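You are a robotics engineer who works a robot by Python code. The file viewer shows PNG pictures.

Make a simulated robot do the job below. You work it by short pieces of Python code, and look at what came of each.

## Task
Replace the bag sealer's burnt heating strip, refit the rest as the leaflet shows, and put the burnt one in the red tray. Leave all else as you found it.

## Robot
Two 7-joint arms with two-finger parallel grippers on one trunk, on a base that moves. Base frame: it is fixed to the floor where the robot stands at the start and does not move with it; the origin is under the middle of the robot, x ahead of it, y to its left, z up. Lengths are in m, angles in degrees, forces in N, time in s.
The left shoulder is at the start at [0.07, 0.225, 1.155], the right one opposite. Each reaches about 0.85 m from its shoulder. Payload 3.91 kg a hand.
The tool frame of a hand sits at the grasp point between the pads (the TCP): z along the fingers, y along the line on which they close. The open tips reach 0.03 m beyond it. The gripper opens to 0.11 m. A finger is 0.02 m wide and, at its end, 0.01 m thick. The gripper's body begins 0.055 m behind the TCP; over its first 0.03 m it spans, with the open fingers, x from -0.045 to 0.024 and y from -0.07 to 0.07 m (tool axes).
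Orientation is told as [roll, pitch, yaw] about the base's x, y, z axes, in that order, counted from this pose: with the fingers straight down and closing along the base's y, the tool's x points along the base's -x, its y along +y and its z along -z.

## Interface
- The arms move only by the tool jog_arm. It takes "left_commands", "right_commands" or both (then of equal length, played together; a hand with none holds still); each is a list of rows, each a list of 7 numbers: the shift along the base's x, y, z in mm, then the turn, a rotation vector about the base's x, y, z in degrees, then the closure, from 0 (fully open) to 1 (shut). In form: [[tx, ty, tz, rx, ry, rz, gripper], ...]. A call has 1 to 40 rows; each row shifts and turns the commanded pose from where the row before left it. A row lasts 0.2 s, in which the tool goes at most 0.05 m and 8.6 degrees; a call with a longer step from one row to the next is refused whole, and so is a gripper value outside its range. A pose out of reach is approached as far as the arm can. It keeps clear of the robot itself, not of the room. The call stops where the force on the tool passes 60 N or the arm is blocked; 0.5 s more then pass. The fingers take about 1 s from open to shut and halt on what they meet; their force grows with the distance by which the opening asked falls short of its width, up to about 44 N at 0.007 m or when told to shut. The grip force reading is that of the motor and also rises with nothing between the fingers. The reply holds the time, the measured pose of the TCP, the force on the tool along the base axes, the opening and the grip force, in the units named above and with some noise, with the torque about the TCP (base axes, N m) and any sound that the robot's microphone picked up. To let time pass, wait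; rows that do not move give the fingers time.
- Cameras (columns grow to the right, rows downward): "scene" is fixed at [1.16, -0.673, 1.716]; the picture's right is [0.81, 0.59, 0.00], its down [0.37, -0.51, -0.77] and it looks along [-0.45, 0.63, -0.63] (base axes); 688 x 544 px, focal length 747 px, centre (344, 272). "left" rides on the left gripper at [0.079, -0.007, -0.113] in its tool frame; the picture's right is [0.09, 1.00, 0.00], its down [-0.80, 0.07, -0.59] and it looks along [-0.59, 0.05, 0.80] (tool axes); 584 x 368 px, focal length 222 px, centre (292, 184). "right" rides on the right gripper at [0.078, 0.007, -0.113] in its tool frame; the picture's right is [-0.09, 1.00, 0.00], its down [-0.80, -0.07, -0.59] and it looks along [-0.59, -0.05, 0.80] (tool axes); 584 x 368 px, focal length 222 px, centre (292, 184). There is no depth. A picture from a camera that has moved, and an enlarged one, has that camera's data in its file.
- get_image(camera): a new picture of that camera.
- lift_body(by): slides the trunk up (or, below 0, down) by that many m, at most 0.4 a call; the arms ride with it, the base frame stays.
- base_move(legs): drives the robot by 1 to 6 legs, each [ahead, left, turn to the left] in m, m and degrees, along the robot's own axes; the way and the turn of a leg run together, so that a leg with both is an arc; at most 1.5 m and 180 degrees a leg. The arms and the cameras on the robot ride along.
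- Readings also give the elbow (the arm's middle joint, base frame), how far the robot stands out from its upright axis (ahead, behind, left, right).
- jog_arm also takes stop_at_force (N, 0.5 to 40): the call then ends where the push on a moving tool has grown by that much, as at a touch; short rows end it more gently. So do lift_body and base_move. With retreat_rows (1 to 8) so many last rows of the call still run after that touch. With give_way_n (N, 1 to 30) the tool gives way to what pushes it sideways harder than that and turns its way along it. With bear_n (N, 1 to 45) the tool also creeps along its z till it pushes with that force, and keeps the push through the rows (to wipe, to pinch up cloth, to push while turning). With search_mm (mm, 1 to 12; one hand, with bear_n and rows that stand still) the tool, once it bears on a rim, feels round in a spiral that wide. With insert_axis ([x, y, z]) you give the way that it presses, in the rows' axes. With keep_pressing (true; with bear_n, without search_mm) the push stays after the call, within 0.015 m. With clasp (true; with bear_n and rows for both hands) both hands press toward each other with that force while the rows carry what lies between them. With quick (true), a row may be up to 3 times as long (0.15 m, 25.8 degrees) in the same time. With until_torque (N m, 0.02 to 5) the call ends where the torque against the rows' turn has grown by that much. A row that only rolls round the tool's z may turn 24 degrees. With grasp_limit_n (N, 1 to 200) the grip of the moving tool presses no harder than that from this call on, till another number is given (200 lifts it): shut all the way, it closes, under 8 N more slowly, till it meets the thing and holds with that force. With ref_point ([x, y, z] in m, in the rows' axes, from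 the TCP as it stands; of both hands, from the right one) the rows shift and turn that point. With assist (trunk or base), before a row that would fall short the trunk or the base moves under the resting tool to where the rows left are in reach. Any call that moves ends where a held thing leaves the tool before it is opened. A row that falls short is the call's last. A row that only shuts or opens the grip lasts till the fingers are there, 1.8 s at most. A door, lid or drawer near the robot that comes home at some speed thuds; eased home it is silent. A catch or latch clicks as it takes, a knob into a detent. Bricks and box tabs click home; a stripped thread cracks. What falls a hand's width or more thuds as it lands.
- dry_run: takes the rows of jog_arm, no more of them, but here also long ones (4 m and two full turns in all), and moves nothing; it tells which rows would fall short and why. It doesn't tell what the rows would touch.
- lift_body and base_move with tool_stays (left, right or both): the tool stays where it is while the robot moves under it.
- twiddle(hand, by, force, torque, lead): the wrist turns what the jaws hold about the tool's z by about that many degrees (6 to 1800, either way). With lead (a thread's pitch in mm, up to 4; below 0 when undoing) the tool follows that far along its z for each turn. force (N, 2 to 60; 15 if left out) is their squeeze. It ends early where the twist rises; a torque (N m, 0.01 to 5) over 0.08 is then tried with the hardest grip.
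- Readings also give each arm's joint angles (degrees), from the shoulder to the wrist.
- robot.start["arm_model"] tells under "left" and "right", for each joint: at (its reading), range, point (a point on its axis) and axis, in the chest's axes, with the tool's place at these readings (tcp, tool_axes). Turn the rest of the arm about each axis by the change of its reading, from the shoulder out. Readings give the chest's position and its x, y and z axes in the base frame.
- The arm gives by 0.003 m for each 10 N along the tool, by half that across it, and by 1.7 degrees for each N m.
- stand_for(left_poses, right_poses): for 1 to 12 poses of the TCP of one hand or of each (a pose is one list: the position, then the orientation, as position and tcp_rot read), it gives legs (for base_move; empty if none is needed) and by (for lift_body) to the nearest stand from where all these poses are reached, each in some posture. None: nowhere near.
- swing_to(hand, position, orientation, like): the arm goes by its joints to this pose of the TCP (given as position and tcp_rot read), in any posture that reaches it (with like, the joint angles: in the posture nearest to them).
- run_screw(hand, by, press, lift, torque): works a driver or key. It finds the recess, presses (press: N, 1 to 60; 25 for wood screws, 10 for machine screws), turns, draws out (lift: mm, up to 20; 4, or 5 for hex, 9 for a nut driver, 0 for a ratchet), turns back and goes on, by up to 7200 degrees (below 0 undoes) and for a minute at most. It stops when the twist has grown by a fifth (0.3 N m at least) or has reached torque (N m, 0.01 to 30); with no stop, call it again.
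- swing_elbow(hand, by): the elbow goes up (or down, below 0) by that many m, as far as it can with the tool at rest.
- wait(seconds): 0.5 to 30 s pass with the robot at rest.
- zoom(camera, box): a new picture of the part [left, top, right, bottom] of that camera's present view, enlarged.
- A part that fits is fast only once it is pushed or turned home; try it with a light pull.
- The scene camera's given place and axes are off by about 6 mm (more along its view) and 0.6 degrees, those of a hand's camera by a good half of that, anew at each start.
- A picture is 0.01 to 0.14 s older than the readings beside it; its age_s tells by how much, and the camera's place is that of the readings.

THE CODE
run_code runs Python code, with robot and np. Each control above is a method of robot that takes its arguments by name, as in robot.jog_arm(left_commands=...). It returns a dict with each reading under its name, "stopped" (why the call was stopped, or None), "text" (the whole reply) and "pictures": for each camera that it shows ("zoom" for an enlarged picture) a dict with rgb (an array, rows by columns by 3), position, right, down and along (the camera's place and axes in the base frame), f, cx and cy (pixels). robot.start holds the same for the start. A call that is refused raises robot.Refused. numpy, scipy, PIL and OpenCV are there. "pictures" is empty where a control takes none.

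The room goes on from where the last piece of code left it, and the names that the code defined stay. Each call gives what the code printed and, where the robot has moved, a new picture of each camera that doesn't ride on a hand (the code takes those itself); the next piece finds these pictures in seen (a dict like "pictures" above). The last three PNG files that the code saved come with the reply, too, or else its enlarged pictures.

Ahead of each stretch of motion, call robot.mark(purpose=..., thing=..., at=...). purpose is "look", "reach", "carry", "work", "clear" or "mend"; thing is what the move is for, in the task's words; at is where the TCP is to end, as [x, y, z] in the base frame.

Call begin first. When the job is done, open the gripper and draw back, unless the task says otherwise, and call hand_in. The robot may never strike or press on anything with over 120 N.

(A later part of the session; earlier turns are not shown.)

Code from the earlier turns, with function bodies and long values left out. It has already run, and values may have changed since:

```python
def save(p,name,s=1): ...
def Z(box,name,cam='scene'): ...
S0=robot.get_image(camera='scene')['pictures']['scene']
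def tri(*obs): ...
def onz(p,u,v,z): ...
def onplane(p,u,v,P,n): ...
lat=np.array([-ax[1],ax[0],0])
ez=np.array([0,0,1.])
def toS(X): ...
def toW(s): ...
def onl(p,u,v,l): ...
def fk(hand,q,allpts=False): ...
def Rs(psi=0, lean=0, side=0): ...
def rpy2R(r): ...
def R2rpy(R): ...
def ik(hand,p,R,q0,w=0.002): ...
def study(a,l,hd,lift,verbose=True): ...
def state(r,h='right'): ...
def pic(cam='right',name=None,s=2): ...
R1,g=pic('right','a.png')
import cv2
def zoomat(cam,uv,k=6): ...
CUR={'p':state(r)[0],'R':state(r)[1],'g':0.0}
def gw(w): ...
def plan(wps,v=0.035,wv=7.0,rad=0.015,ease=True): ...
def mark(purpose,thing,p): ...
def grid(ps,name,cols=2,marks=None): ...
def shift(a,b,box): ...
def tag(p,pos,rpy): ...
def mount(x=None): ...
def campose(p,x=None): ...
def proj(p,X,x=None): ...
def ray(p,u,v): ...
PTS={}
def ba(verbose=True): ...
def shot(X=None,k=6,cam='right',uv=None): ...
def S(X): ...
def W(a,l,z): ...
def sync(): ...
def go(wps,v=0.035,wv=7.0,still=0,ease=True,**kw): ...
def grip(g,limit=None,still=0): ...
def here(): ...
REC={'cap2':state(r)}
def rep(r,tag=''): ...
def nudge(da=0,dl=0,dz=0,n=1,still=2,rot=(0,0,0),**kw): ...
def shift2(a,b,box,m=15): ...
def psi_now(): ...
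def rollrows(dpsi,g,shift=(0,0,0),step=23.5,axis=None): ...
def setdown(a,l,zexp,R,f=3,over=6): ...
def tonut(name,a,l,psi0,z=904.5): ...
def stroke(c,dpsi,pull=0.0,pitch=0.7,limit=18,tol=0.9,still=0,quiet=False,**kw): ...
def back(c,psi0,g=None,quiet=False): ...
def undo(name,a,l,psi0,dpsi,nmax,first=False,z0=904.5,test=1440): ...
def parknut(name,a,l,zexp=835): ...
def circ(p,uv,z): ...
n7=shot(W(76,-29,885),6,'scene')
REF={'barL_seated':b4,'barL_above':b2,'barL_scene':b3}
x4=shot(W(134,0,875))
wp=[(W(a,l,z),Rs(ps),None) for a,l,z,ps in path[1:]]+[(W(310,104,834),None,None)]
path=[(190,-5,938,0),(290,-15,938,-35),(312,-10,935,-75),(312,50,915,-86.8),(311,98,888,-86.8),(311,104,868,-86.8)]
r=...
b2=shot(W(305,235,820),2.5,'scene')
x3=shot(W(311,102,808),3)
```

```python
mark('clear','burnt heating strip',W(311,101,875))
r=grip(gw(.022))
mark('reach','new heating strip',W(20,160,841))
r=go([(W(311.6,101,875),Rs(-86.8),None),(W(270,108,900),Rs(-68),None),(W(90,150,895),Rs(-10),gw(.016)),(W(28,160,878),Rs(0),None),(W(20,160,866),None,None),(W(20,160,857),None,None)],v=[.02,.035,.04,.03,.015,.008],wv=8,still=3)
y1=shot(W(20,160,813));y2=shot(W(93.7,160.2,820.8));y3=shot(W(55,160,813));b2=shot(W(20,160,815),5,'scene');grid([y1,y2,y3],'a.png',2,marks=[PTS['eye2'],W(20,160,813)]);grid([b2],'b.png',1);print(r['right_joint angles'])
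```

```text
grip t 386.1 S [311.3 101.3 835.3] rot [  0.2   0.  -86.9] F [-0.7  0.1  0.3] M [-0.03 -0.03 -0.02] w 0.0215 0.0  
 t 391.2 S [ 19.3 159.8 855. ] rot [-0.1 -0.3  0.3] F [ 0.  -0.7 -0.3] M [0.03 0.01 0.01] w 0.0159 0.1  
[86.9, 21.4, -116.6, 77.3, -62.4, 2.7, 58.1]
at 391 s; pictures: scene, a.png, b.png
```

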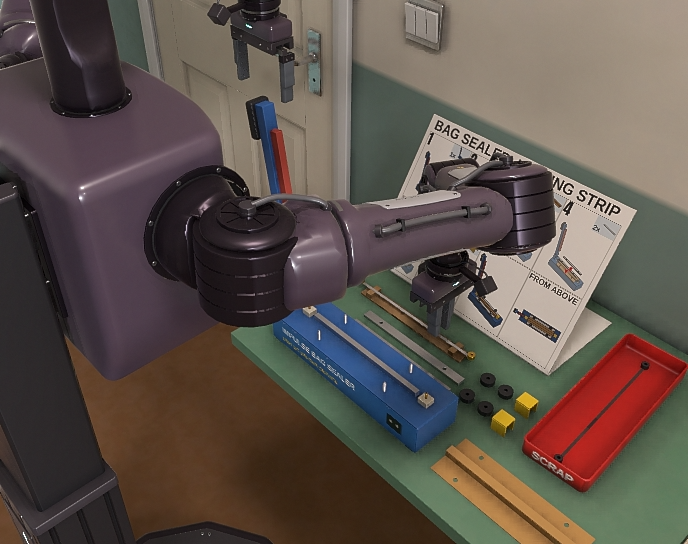

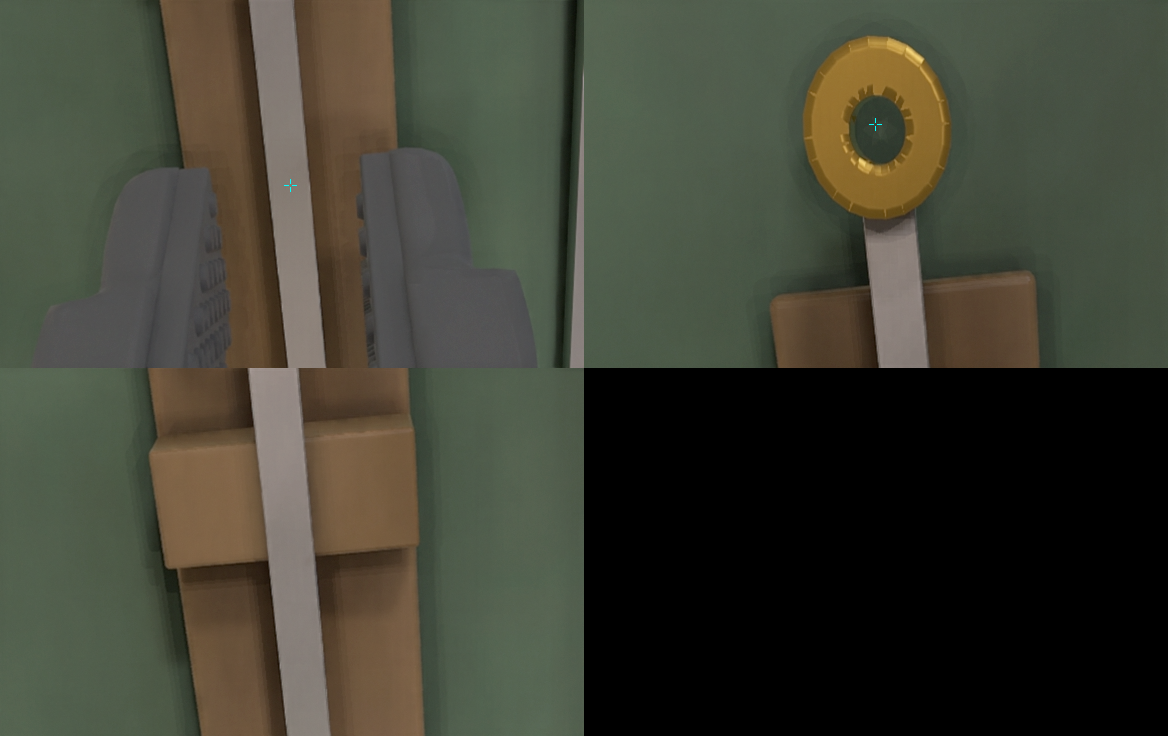

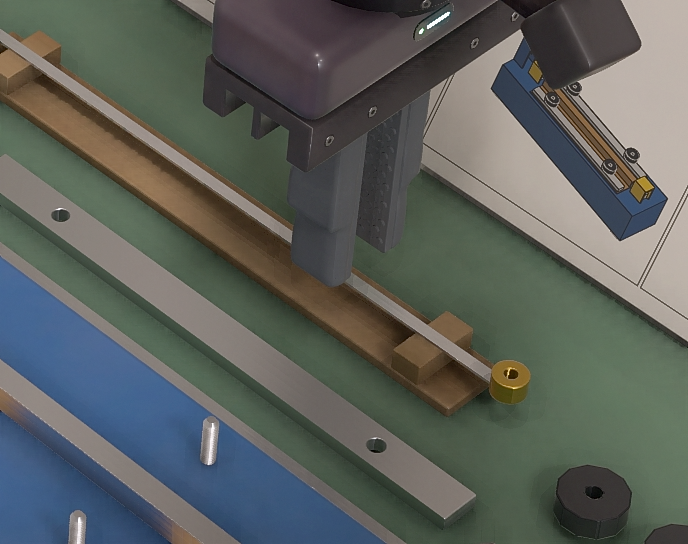

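```python
z1=shot(W(-131.4,0,878),6,'scene');z2=shot(W(134.2,0,878),6,'scene');z3=shot(W(60,160,815),6,'scene')
grid([z1],'a.png',1,marks=[PTS['post1'],PTS['sL1'],PTS['sR1']]);grid([z2],'b.png',1,marks=[PTS['post2'],PTS['sL2'],PTS['sR2']]);grid([z3],'c.png',1,marks=[PTS['eye2']]+[W(40,160,z) for z in (813,)]+[W(75,160,813)])
print(S(onz(y2,876.5-584,127.5,.8208)),[S(onz(p,u,v,.8135)) for p,u,v in [(y1,272,0),(y1,306.5,367),(y3,274,0),(y3,309,367),(y2,889.5-584,222)]])
print('width',np.linalg.norm(onz(y3,249,0,.8135)-onz(y3,298,0,.8135)),np.linalg.norm(onz(y2,803-584,127,.8208)-onz(y2,950-584,127,.8208)),np.linalg.norm(onz(y2,849-584,129,.8128)-onz(y2,905-584,129,.8128)))
```

```text
[ 93.61 160.29 820.8 ] [array([ 43.42, 160.07, 813.5 ]), array([ -6.92, 160.16, 813.5 ]), array([ 72.91, 160.11, 813.5 ]), array([ 34.14, 160.14, 813.5 ]), array([ 86.3 , 160.27, 813.5 ])]
width 0.0049931910437204475 0.012988295443045875 0.0052221003569552105
at 391 s; pictures: a.png, b.png, c.png
```

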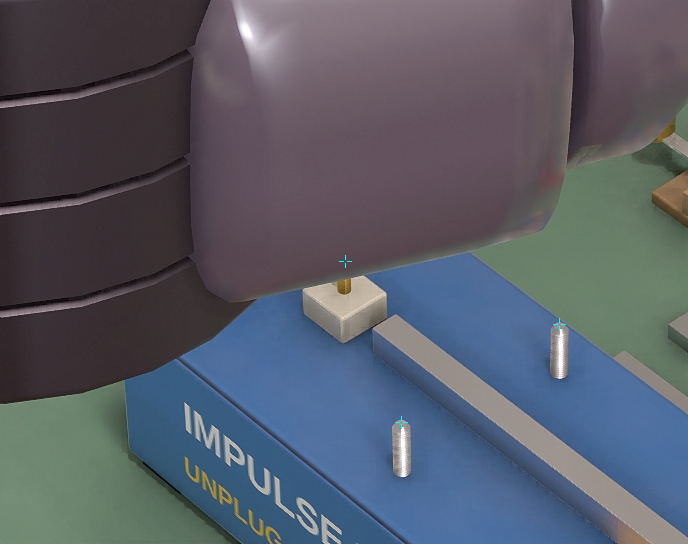

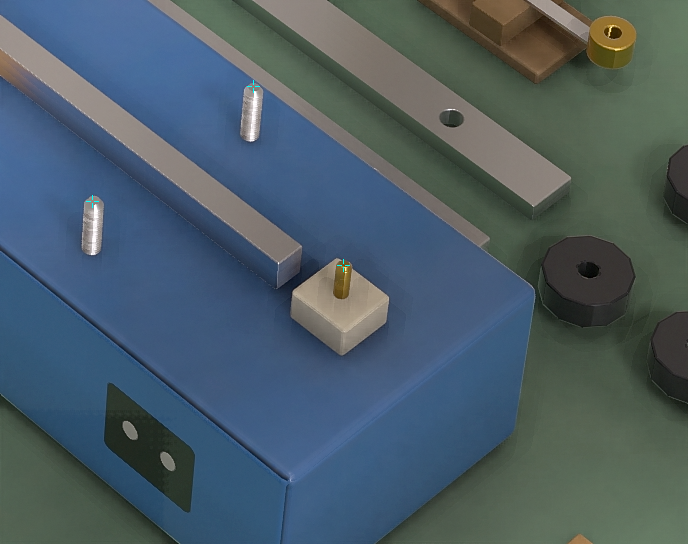

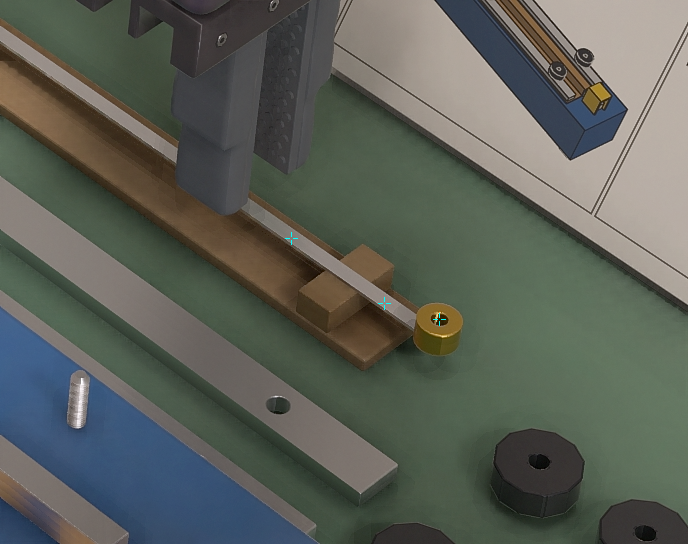

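```python
r=go([(W(19.6,160.1,840.3),Rs(),gw(.012))],v=.004,stop_at_force=4,still=1)
y1=shot(W(20,160,813));b2=shot(W(40,160,815),6,'scene');grid([y1],'a.png',1);grid([b2],'b.png',1)
```

```text
t 392.7 S [ 21.  160.6 840.8] rot [ 0.1 -0.  -0.1] F [ 0.5 -0.2 -0.6] M [-0.01 -0.01  0.01] w 0.0128 0.2
at 393 s; pictures: scene, a.png, b.png
```

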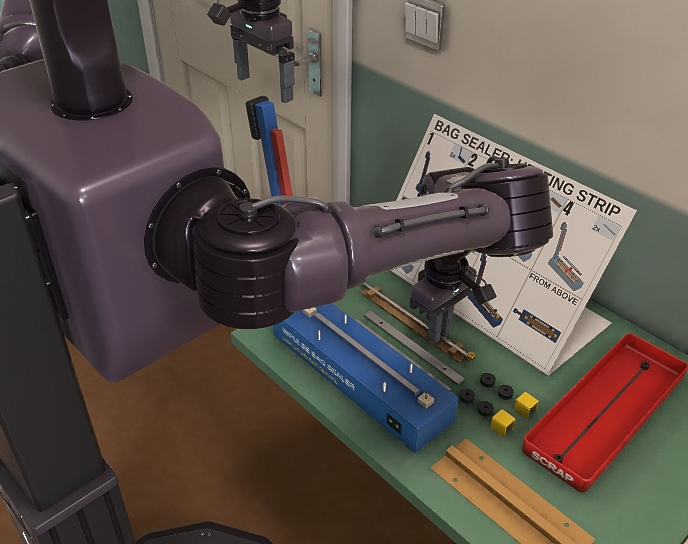

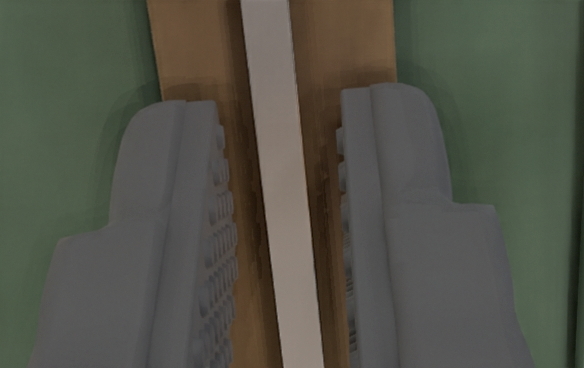

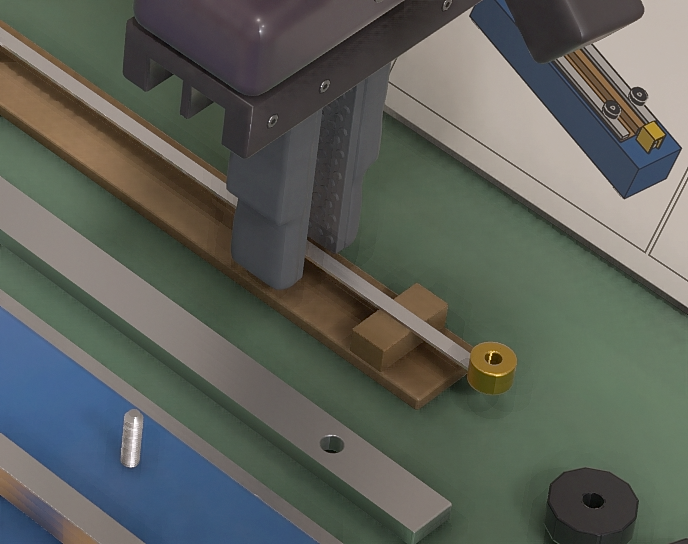

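```python
d=-lat*0.4-ez*1.0
r=robot.jog_arm(right_commands=[[*map(float,d),0,0,0,CUR['g']],[0,0,0,0,0,0,1]],grasp_limit_n=20);CUR['g']=1;rep(r)
REC['new']=state(r);y4=shot(W(93.7,160.2,820.8));y5=shot(W(20,160,813))
mark('carry','new heating strip',W(60,0,901))
a0,l0,z0=here()
r=go([(W(a0,l0,868),Rs(),None)],v=.008,still=2)
y6=shot(W(93.7,160.2,848));y7=shot(W(20,160,841));b2=shot(W(-40,160,830),3,'scene');grid([y4,y6,y5,y7],'a.png',2);grid([b2],'b.png',1)
```

```text
t 393.8 S [ 19.7 159.5 840.1] rot [0.2 0.  0. ] F [-0.3  0.8 -0.1] M [ 0.03 -0.03  0.03] w 0.0042 20.8  
 t 395.3 S [ 20.  159.8 866.6] rot [ 0.1 -0.1 -0.1] F [ 0.4 -0.  -0.7] M [-0.01  0.02 -0.02] w 0.0042 20.9
at 395 s; pictures: scene, a.png, b.png
```

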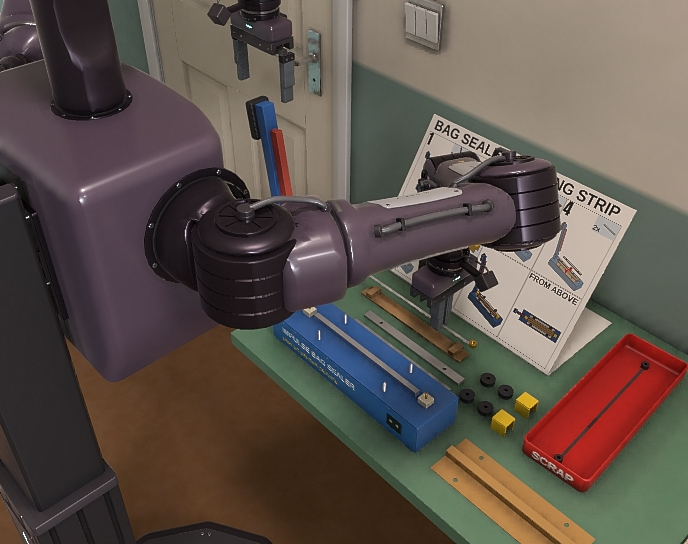

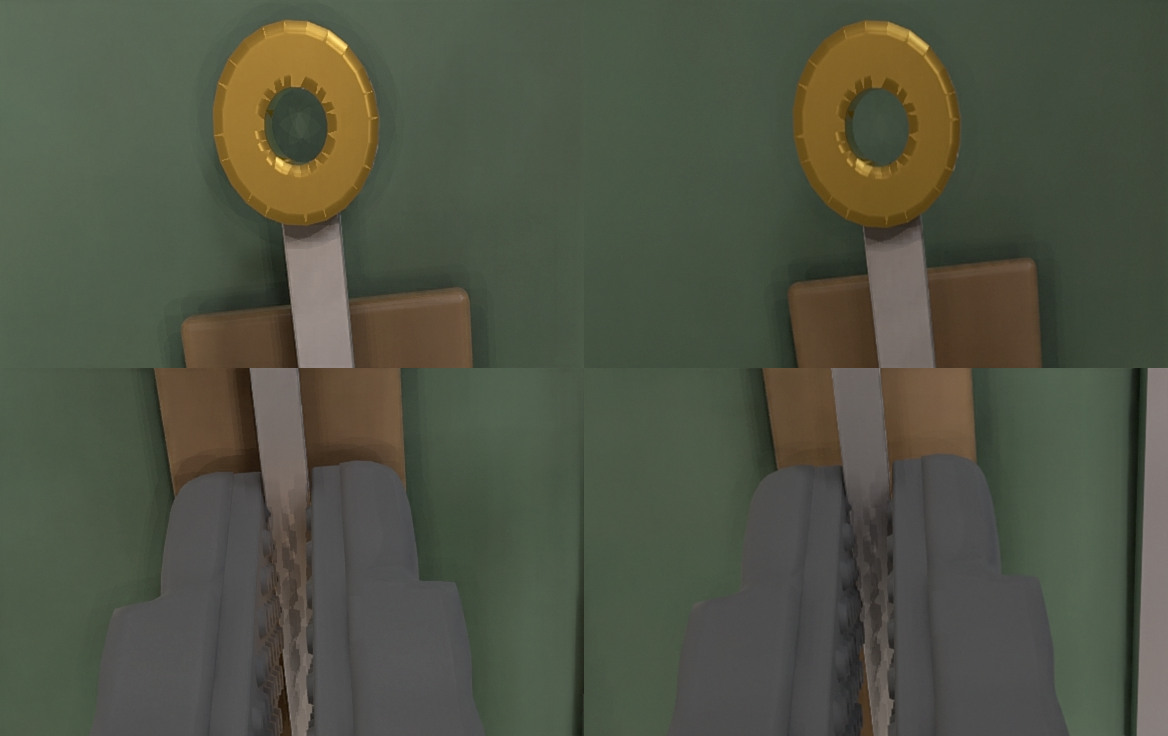

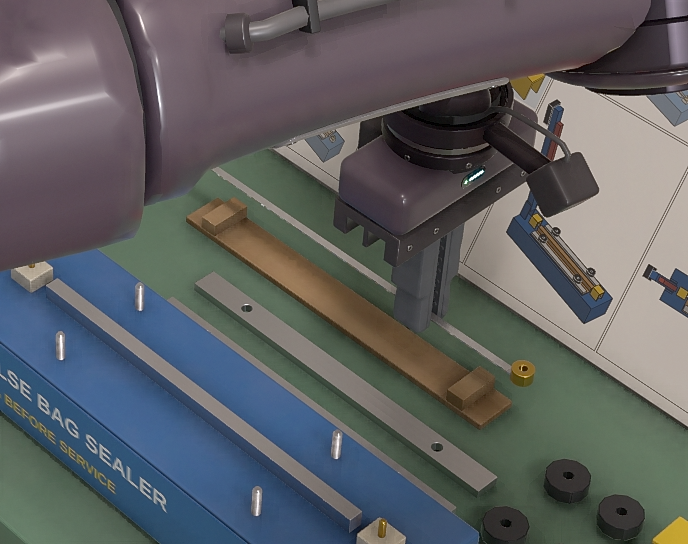

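```python
def intool(p,u,v,zt):
    c,M=mount();d=M@np.array([(u-p['cx'])/p['f'],(v-p['cy'])/p['f'],1]);return (c+d*(zt/1000-c[2])/d[2])*1000
print('eye',intool(y6,877-584,124,19.3),'ribbon',[intool(p,u,v,26.8) for p,u,v in [(y6,891.5-584,235),(y6,906.5-584,367),(y7,856-584,0),(y7,864-584,90)]])
print([onl(b2,u,v,.160)*1000 for u,v in [(220,173),(300,224),(380,277),(450,326),(505,364)]])
r=robot.lift_body(by=0.055);rep(r,'lift')
r=go([(W(52,110,926),Rs(),None),(W(60.3,50,926),None,None),(W(60.3,6,923),None,None),(W(60.3,0,913),None,None)],v=[.03,.03,.025,.008],still=3)
def look_strip():
    global y6,y7,y8,z1,z2
    a0,l0,z0=here()
    y6=shot(W(134.2,0,z0-19.3));y7=shot(W(a0+45,0,z0-27));y8=shot(W(a0+15,0,z0-27))
    z1=shot(W(-131.4,0,878),6,'scene');z2=shot(W(134.2,0,878),6,'scene')
    grid([y6,y7,y8],'a.png',2,marks=[PTS['post2']]);grid([z1],'b.png',1,marks=[PTS['post1']]);grid([z2],'c.png',1,marks=[PTS['post2']])
look_strip()
```

```text
eye [74.4023 -0.2613 19.3   ] ribbon [array([66.6192, -0.4394, 26.8   ]), array([56.4436, -0.3417, 26.8   ]), array([21.6849, -0.2134, 26.8   ]), array([11.3232, -0.3699, 26.8   ])]
[array([-144.6922,  160.    ,  840.3156]), array([-76.6599, 160.    , 843.1291]), array([-12.3976, 160.    , 844.3144]), array([ 41.1656, 160.    , 843.4178]), array([ 81.493 , 160.    , 843.0941])]
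lift t 396.6 S [ 20.6 159.9 920. ] rot [ 0.1 -0.1 -0.1] F [-0.3 -0.2 -0.8] M [-0.01 -0.    0.01] w 0.0042 20.0  
 t 399.0 S [ 60.3  -0.1 915.2] rot [-0.3  0.2 -0.1] F [-0.2  0.1 -0.6] M [0.03 0.03 0.04] w 0.0042 21.0
at 399 s; pictures: scene, a.png, b.png, c.png
```

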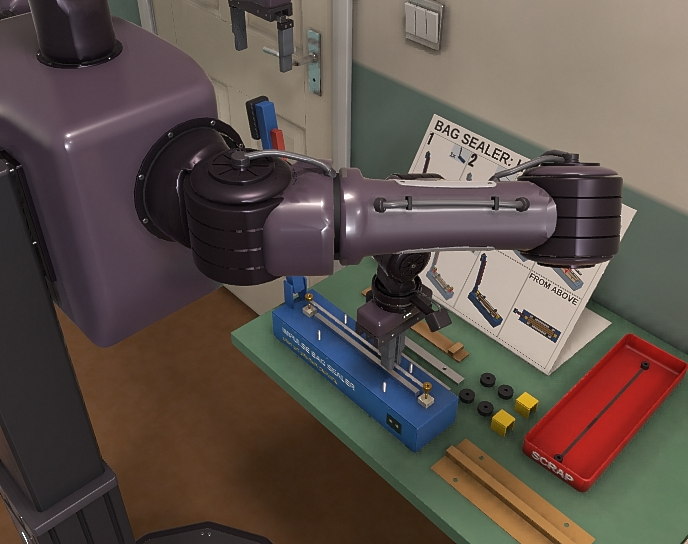

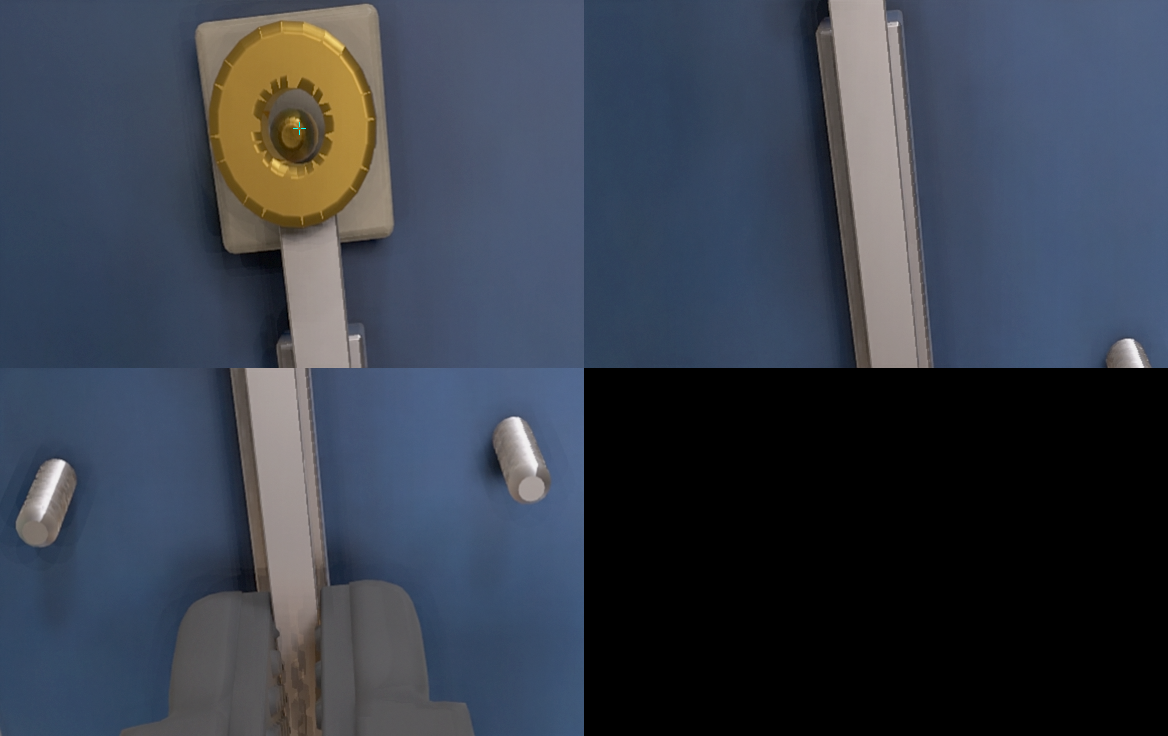

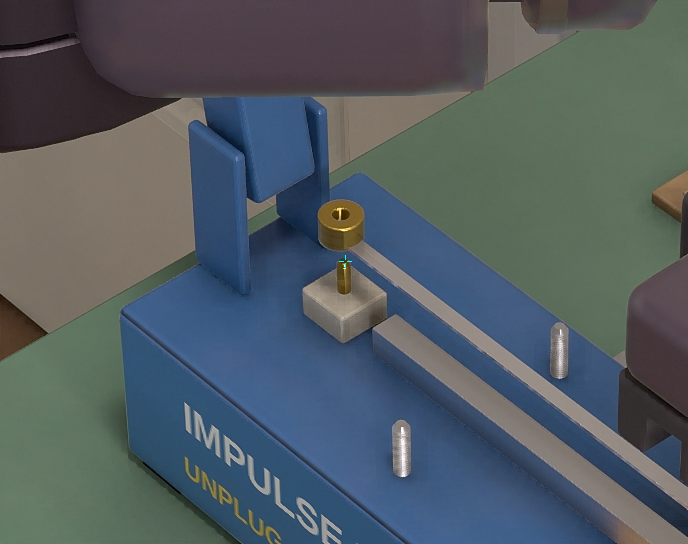

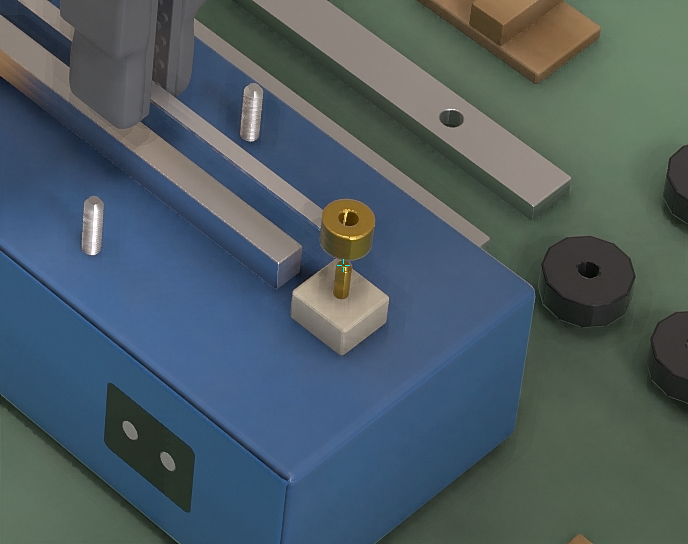

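```python
z0=here()[2];zt=z0-19.3
print('outer hand',S(onz(y6,293,124,zt/1000))-S(onz(y6,291,133,.8812)))
print('outer scene',S(onz(z2,348,217,zt/1000))-S(onz(z2,344,262,.8812)))
print('hinge scene',S(onz(z1,341,214,zt/1000))-S(onz(z1,345,261,.8815)))
print('dz->',S(onz(z1,341,214,zt/1000+.001))-S(onz(z1,341,214,zt/1000)))
def edges(p,v,u0,u1):
    g=cv2.cvtColor(p['rgb'],cv2.COLOR_RGB2GRAY).astype(float)[max(0,v-2):v+3].mean(0);d=np.abs(np.gradient(g))
    out=[]
    for u in range(u0,u1):
        if d[u]>=d[u-1] and d[u]>d[u+1] and d[u]>2.5: out.append((round(u+0.5*(d[u-1]-d[u+1])/(d[u-1]-2*d[u]+d[u+1])+.5,1),round(np.gradient(g)[u])))
    return out
for p,v in [(y7,60),(y7,360),(y8,10),(y8,190)]: print(v,edges(p,v,220,360))
```

```text
outer hand [ 0.58 -0.99 14.7 ]
outer scene [-1.12  1.12 14.7 ]
hinge scene [-3.21  1.81 14.4 ]
dz-> [ 0.88 -0.72  1.  ]
60 [(np.float64(220.7), -3), (np.float64(235.0), 27), (np.float64(237.7), -10), (np.float64(248.7), -7), (np.float64(252.4), 34), (np.float64(304.4), -36), (np.float64(306.9), 27), (np.float64(316.4), -40), (np.float64(320.4), 10), (np.float64(322.7), -14)]
360 [(np.float64(256.1), -3), (np.float64(269.6), -3), (np.float64(272.2), 24), (np.float64(274.4), -7), (np.float64(283.3), -4), (np.float64(286.6), 24), (np.float64(333.2), -26), (np.float64(335.3), 16), (np.float64(343.8), -19), (np.float64(349.2), -18)]
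10 [(np.float64(231.3), 29), (np.float64(238.2), -3), (np.float64(246.4), 29), (np.float64(294.6), -31), (np.float64(306.1), -28), (np.float64(309.5), 14), (np.float64(311.7), -20)]
190 [(np.float64(239.0), -3), (np.float64(253.5), 30), (np.float64(264.1), -5), (np.float64(267.6), 29), (np.float64(311.8), -21), (np.float64(316.5), 4), (np.float64(322.3), -11), (np.float64(325.6), 8), (np.float64(327.7), -25)]
at 399 s; pictures: none, as the robot has not moved
```

```python
r=nudge(da=-0.6,dl=0.9,dz=-7,n=4,still=3,stop_at_force=3)
look_strip()
```

```text
nudge t 400.6 S [ 60.2   1.6 908.1] rot [-0.3  0.2 -0.1] F [-0.6  0.3 -1. ] M [ 0.01 -0.03 -0.03] w 0.0042 20.6
at 401 s; pictures: scene, a.png, b.png, c.png
```

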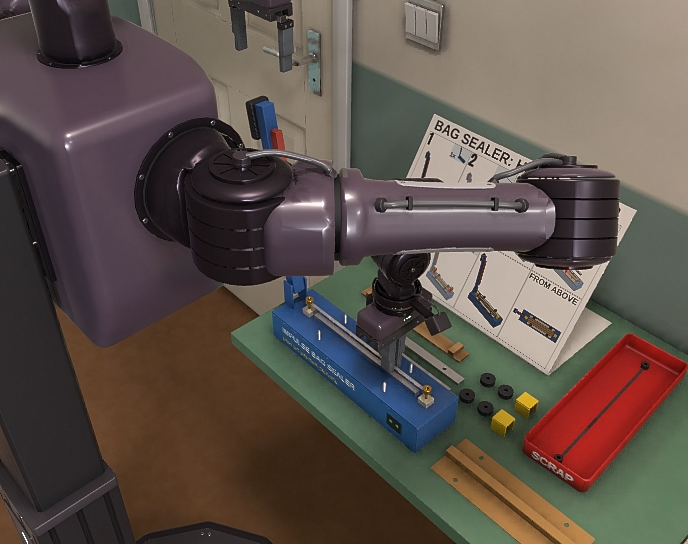

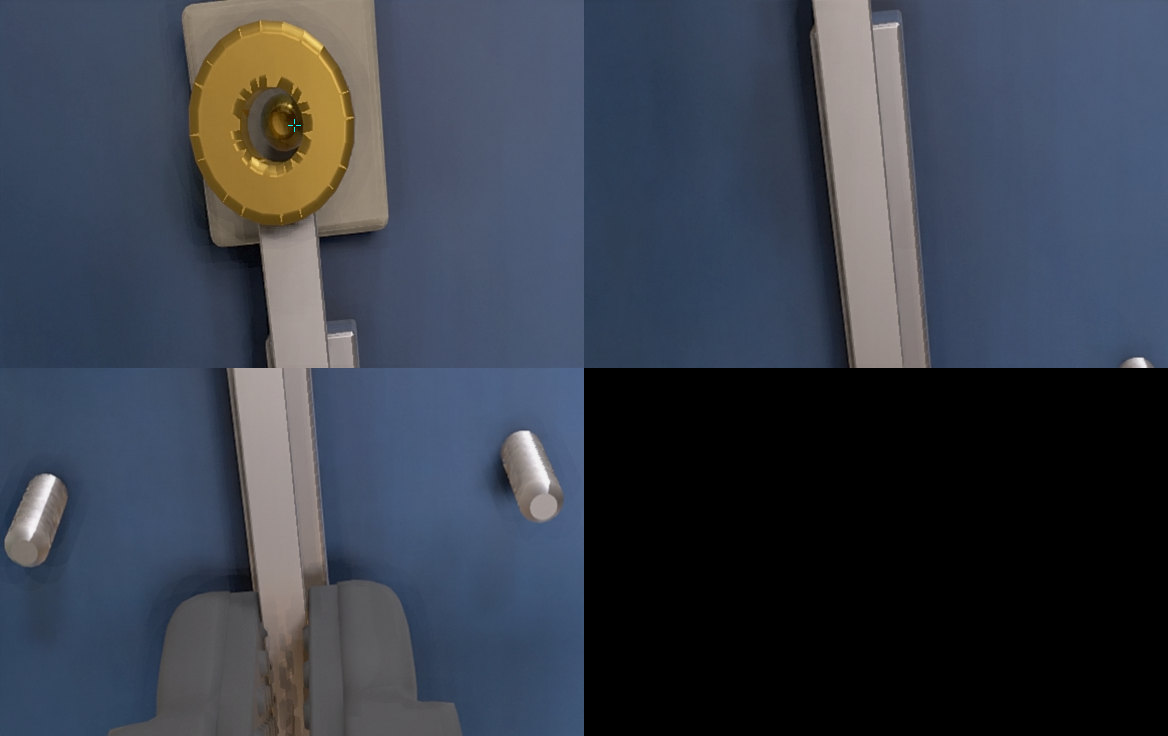

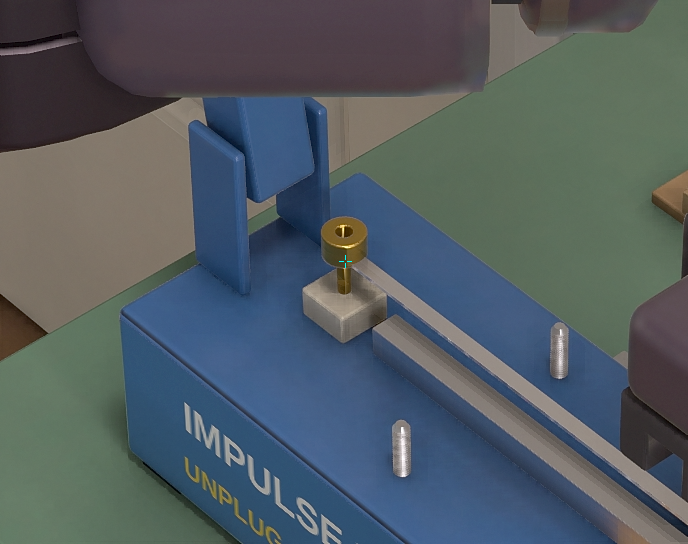

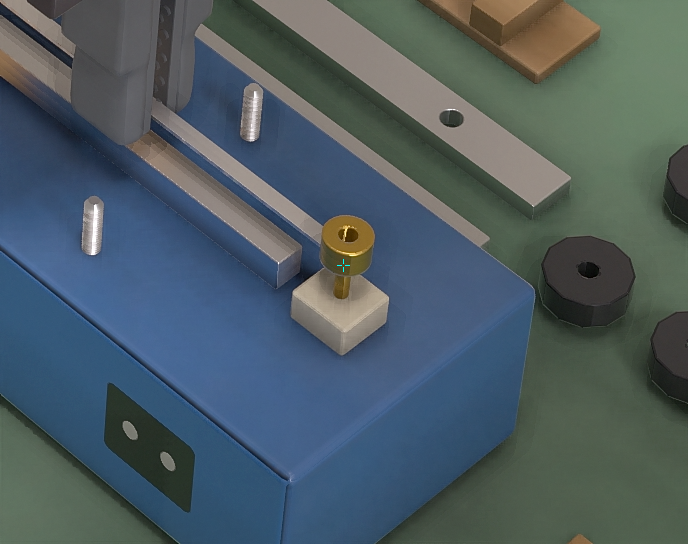

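```python
mark('work','new heating strip',W(60,1,901))
r=nudge(da=0,dl=-0.4,dz=-12,n=10,still=0,stop_at_force=3)
look_strip()
```

```text
nudge t 403.0 S [ 60.7   0.8 899.7] rot [-0.3  0.2 -0.1] F [ 0.1  1.3 -0.2] M [-0.   -0.04 -0.01] w 0.0042 20.4 stopped in row 9 (right hand): the force on the tool changed by as much as was asked; the commanded pose now l
at 403 s; pictures: scene, a.png, b.png, c.png
```

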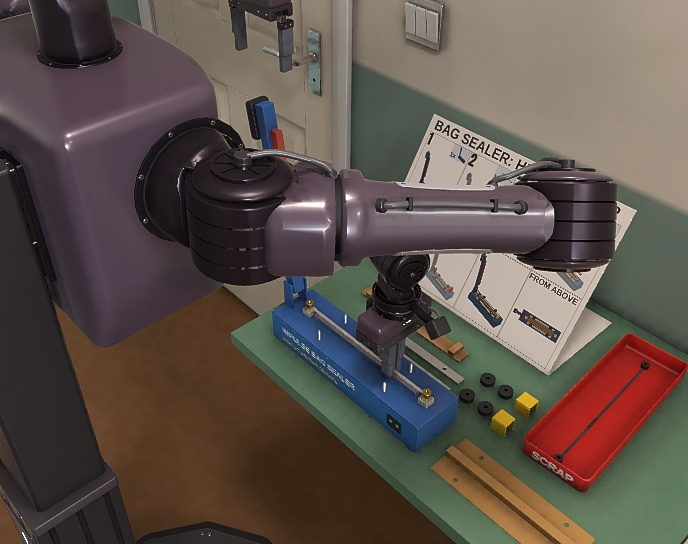

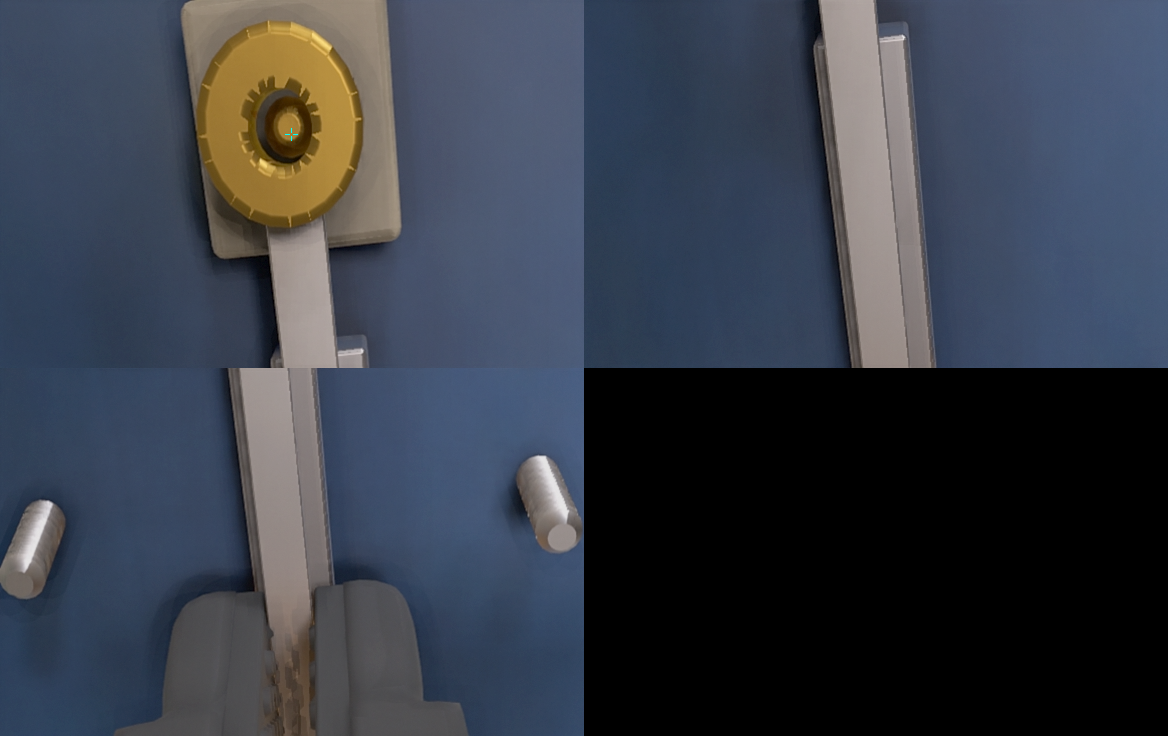

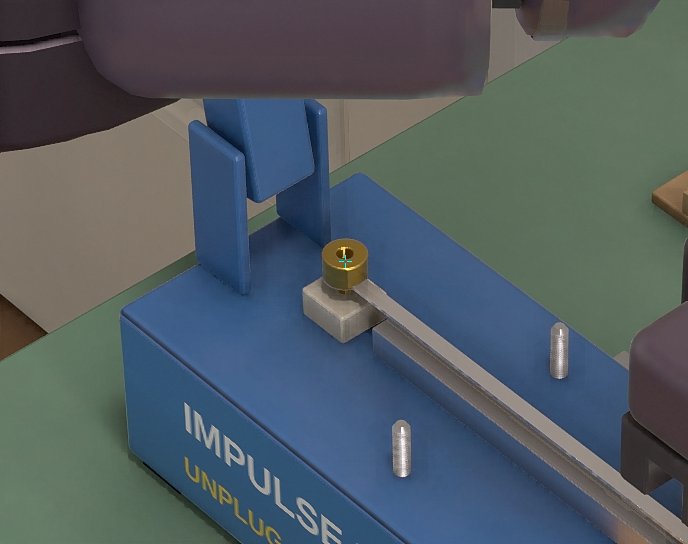

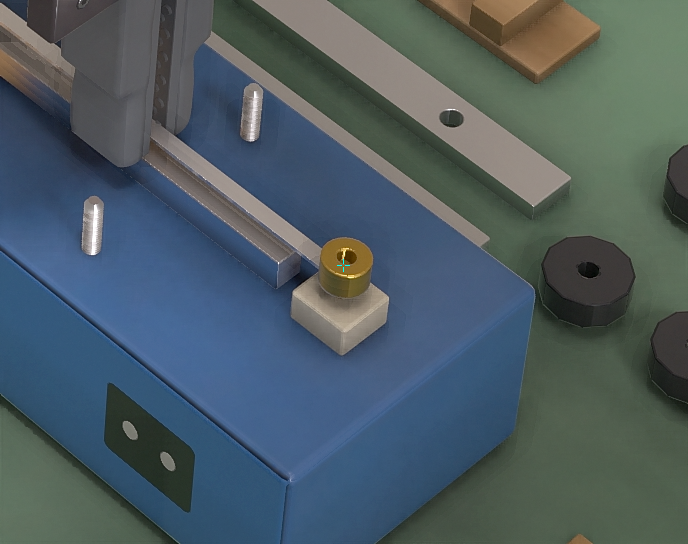

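```python
mark('clear','new heating strip',W(60,0,930))
r=grip(gw(.016))
r=go([(W(61,0.5,928),Rs(),gw(.024))],v=.012,still=1)
look_strip()
```

```text
grip t 403.7 S [ 58.5   0.3 899.3] rot [-0.3  0.2 -0.1] F [-0.   0.7  0.1] M [0.03 0.01 0.02] w 0.016 0.1  
 t 405.4 S [ 61.9   1.2 928.2] rot [ 0.3 -0.3  0.1] F [ 0.4  0.5 -0.1] M [-0.01  0.03 -0.02] w 0.0269 0.0
at 405 s; pictures: scene, a.png, b.png, c.png
```

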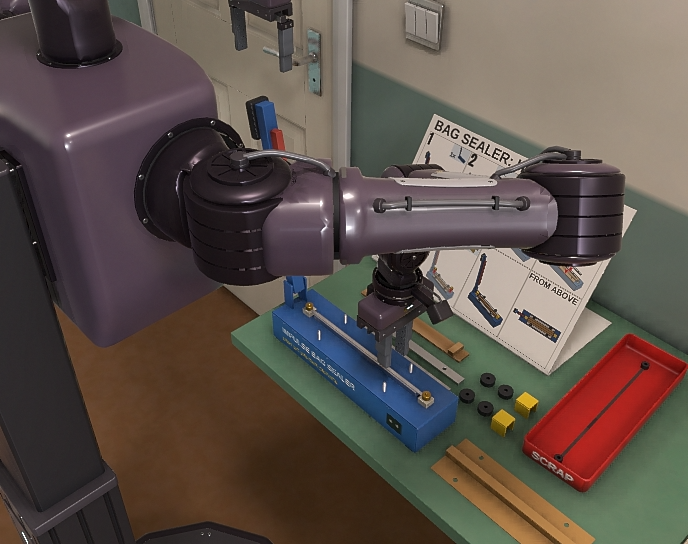

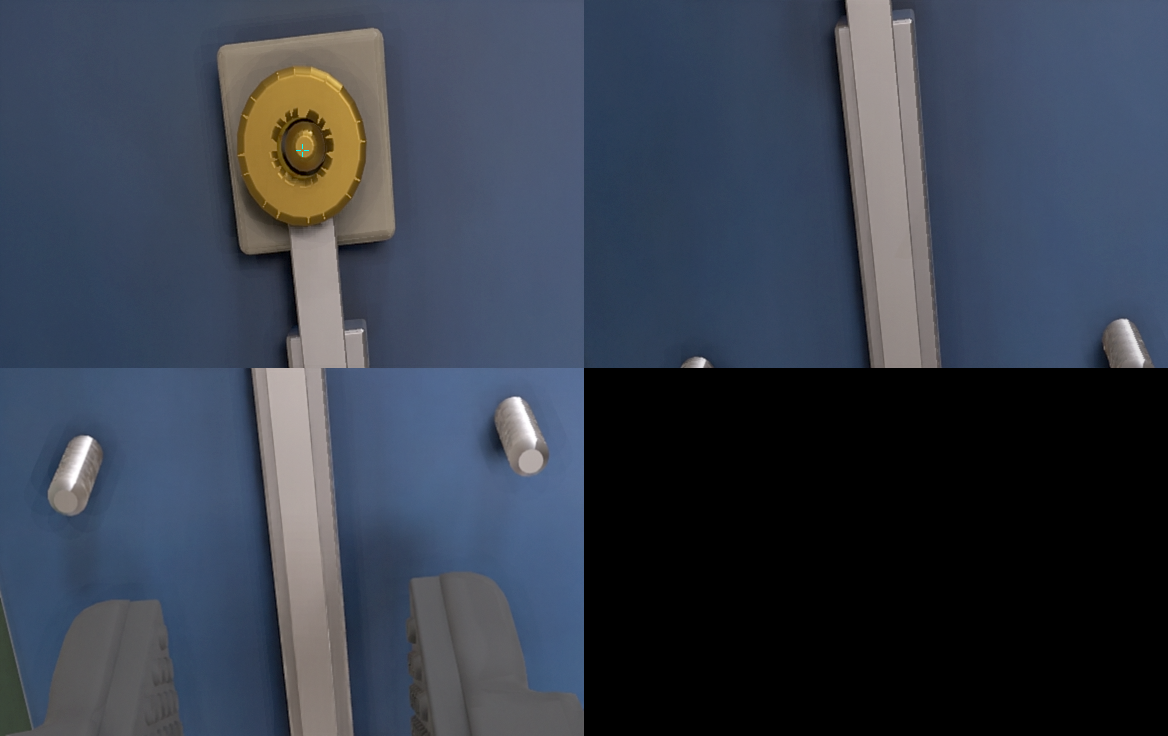

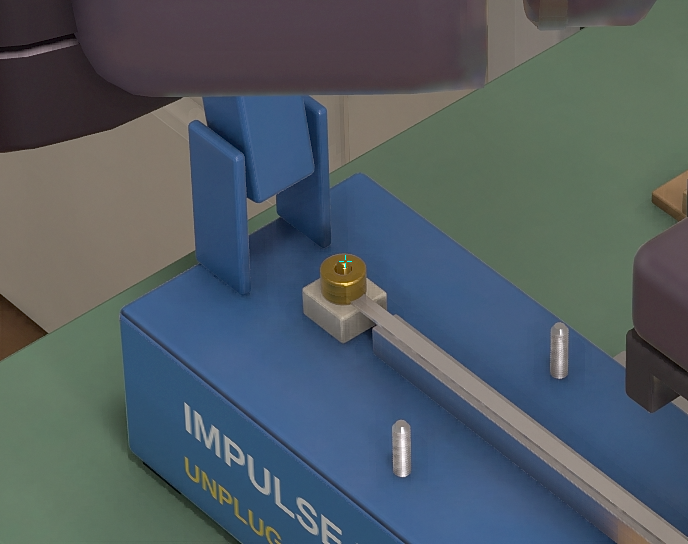

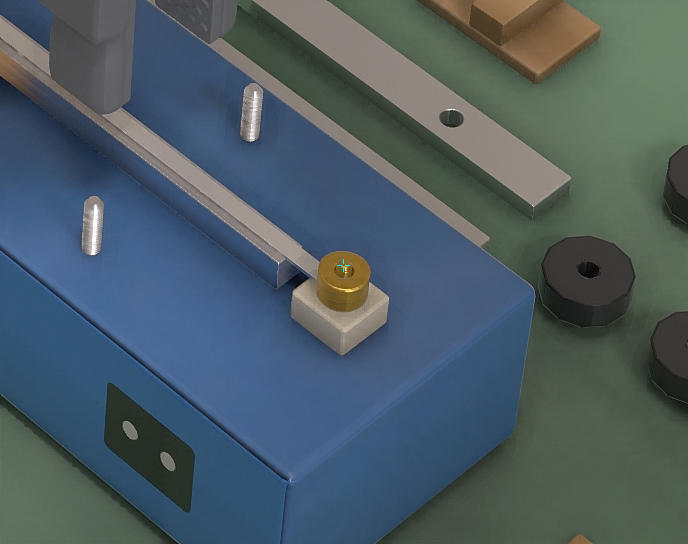

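```python
def crop(p,X,h=55,s=5):
    u,v=proj(p,X);M=np.array([[s,0,(h-u)*s+ (s-1)/2],[0,s,(h-v)*s+(s-1)/2]])
    im=cv2.warpAffine(p['rgb'],M,(2*h*s,2*h*s),flags=cv2.INTER_CUBIC);return {'rgb':im}
grid([crop(n7,W(134.2,0,872)),crop(z2,W(134.2,0,872)),crop(z1,W(-131.4,0,872))],'a.png',3)
```

```text
at 405 s; pictures: a.png
```

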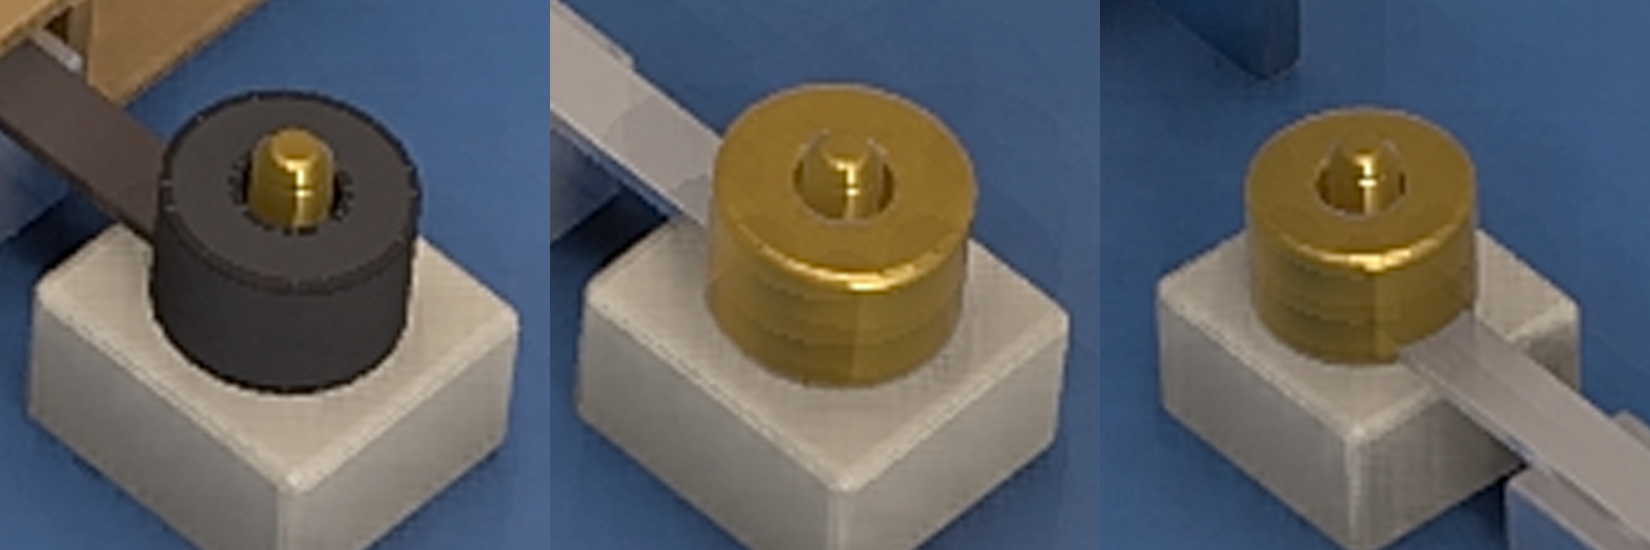

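```python
mark('reach','cover cloth',W(304,-5.6,835))
r=go([(W(120,0,930),Rs(),None),(W(270,-5,915),None,None),(W(302,-5.6,875),None,None),(W(304,-5.6,851),None,None)],v=[.03,.04,.035,.015],still=2)
c1=shot(W(379,23.4,802));c2=shot(W(379,-34.6,802));c3=shot(W(304,-5.6,812));grid([c1,c2,c3],'a.png',2,marks=[W(379,23.4,801.5),W(379,-34.6,801.5),W(304,1.4,812.8),W(304,-12.6,812.8)])
```

```text
t 408.6 S [304.1  -4.8 851.2] rot [-0.3  0.3  0. ] F [-0.2  0.8  0.3] M [-0.02  0.04  0.03] w 0.0241 0.0
at 409 s; pictures: scene, a.png
```

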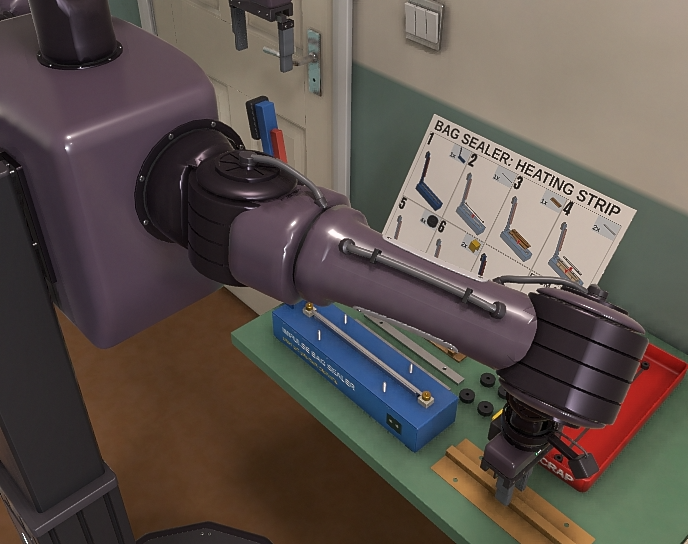

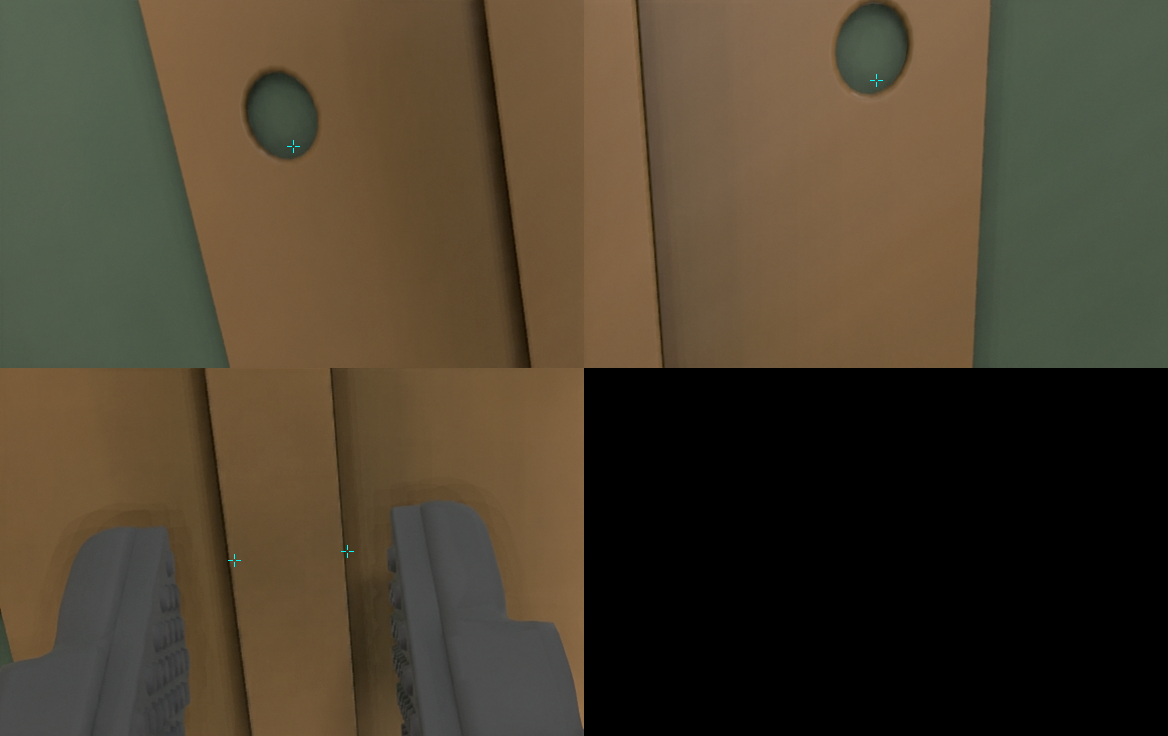

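```python
print(S(onz(c1,282,114,.8015)),S(onz(c2,872.5-584,48,.8015)))
r=go([(W(306.8,-5.1,834.8),Rs(),None)],v=.005,stop_at_force=4)
r=grip(1,25)
c1=shot(W(381,24,802));c2=shot(W(381,-34,802));grid([c1,c2],'a.png',2)
mark('carry','cover cloth',W(1,0,894))
a0,l0,z0=here()
r=go([(W(a0,l0,870),Rs(),None),(W(300,-5,918),None,None),(W(265,-4,930),None,None),(W(25,0,930),None,None),(W(2,0,926),None,None),(W(1.5,0,917),None,None)],v=[.015,.03,.03,.04,.02,.006],still=3)
def look_cloth():
    global c1,c2,c3,z1,z2
    a0,l0,z0=here()
    c1=shot(W(76,29,z0-33));c2=shot(W(76,-29,z0-33));c3=shot(W(a0,l0,z0-22))
    z1=shot(W(-74,0,878),6,'scene');z2=shot(W(76,0,878),6,'scene')
    grid([c1,c2],'a.png',2,marks=[PTS['sL2'],PTS['sR2']]);grid([z1],'b.png',1);grid([z2],'c.png',1)
look_cloth()
```

```text
[381.58  23.85 801.5 ] [381.48 -34.19 801.5 ]
 t 410.0 S [307.2  -5.6 836. ] rot [0.1 0.1 0. ] F [ 0.3 -0.5 -0.6] M [-0.01 -0.01 -0.01] w 0.0241 0.1  
grip t 411.2 S [306.9  -5.3 836.2] rot [-0.   0.2  0. ] F [0.3 0.3 0. ] M [-0.03 -0.03 -0.01] w 0.0136 22.4  
 t 415.7 S [  1.3  -1.2 915. ] rot [ 0.2 -0.3  0. ] F [ 0.   0.  -0.2] M [-0.02 -0.02 -0.01] w 0.0136 23.3
at 416 s; pictures: scene, a.png, b.png, c.png
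```

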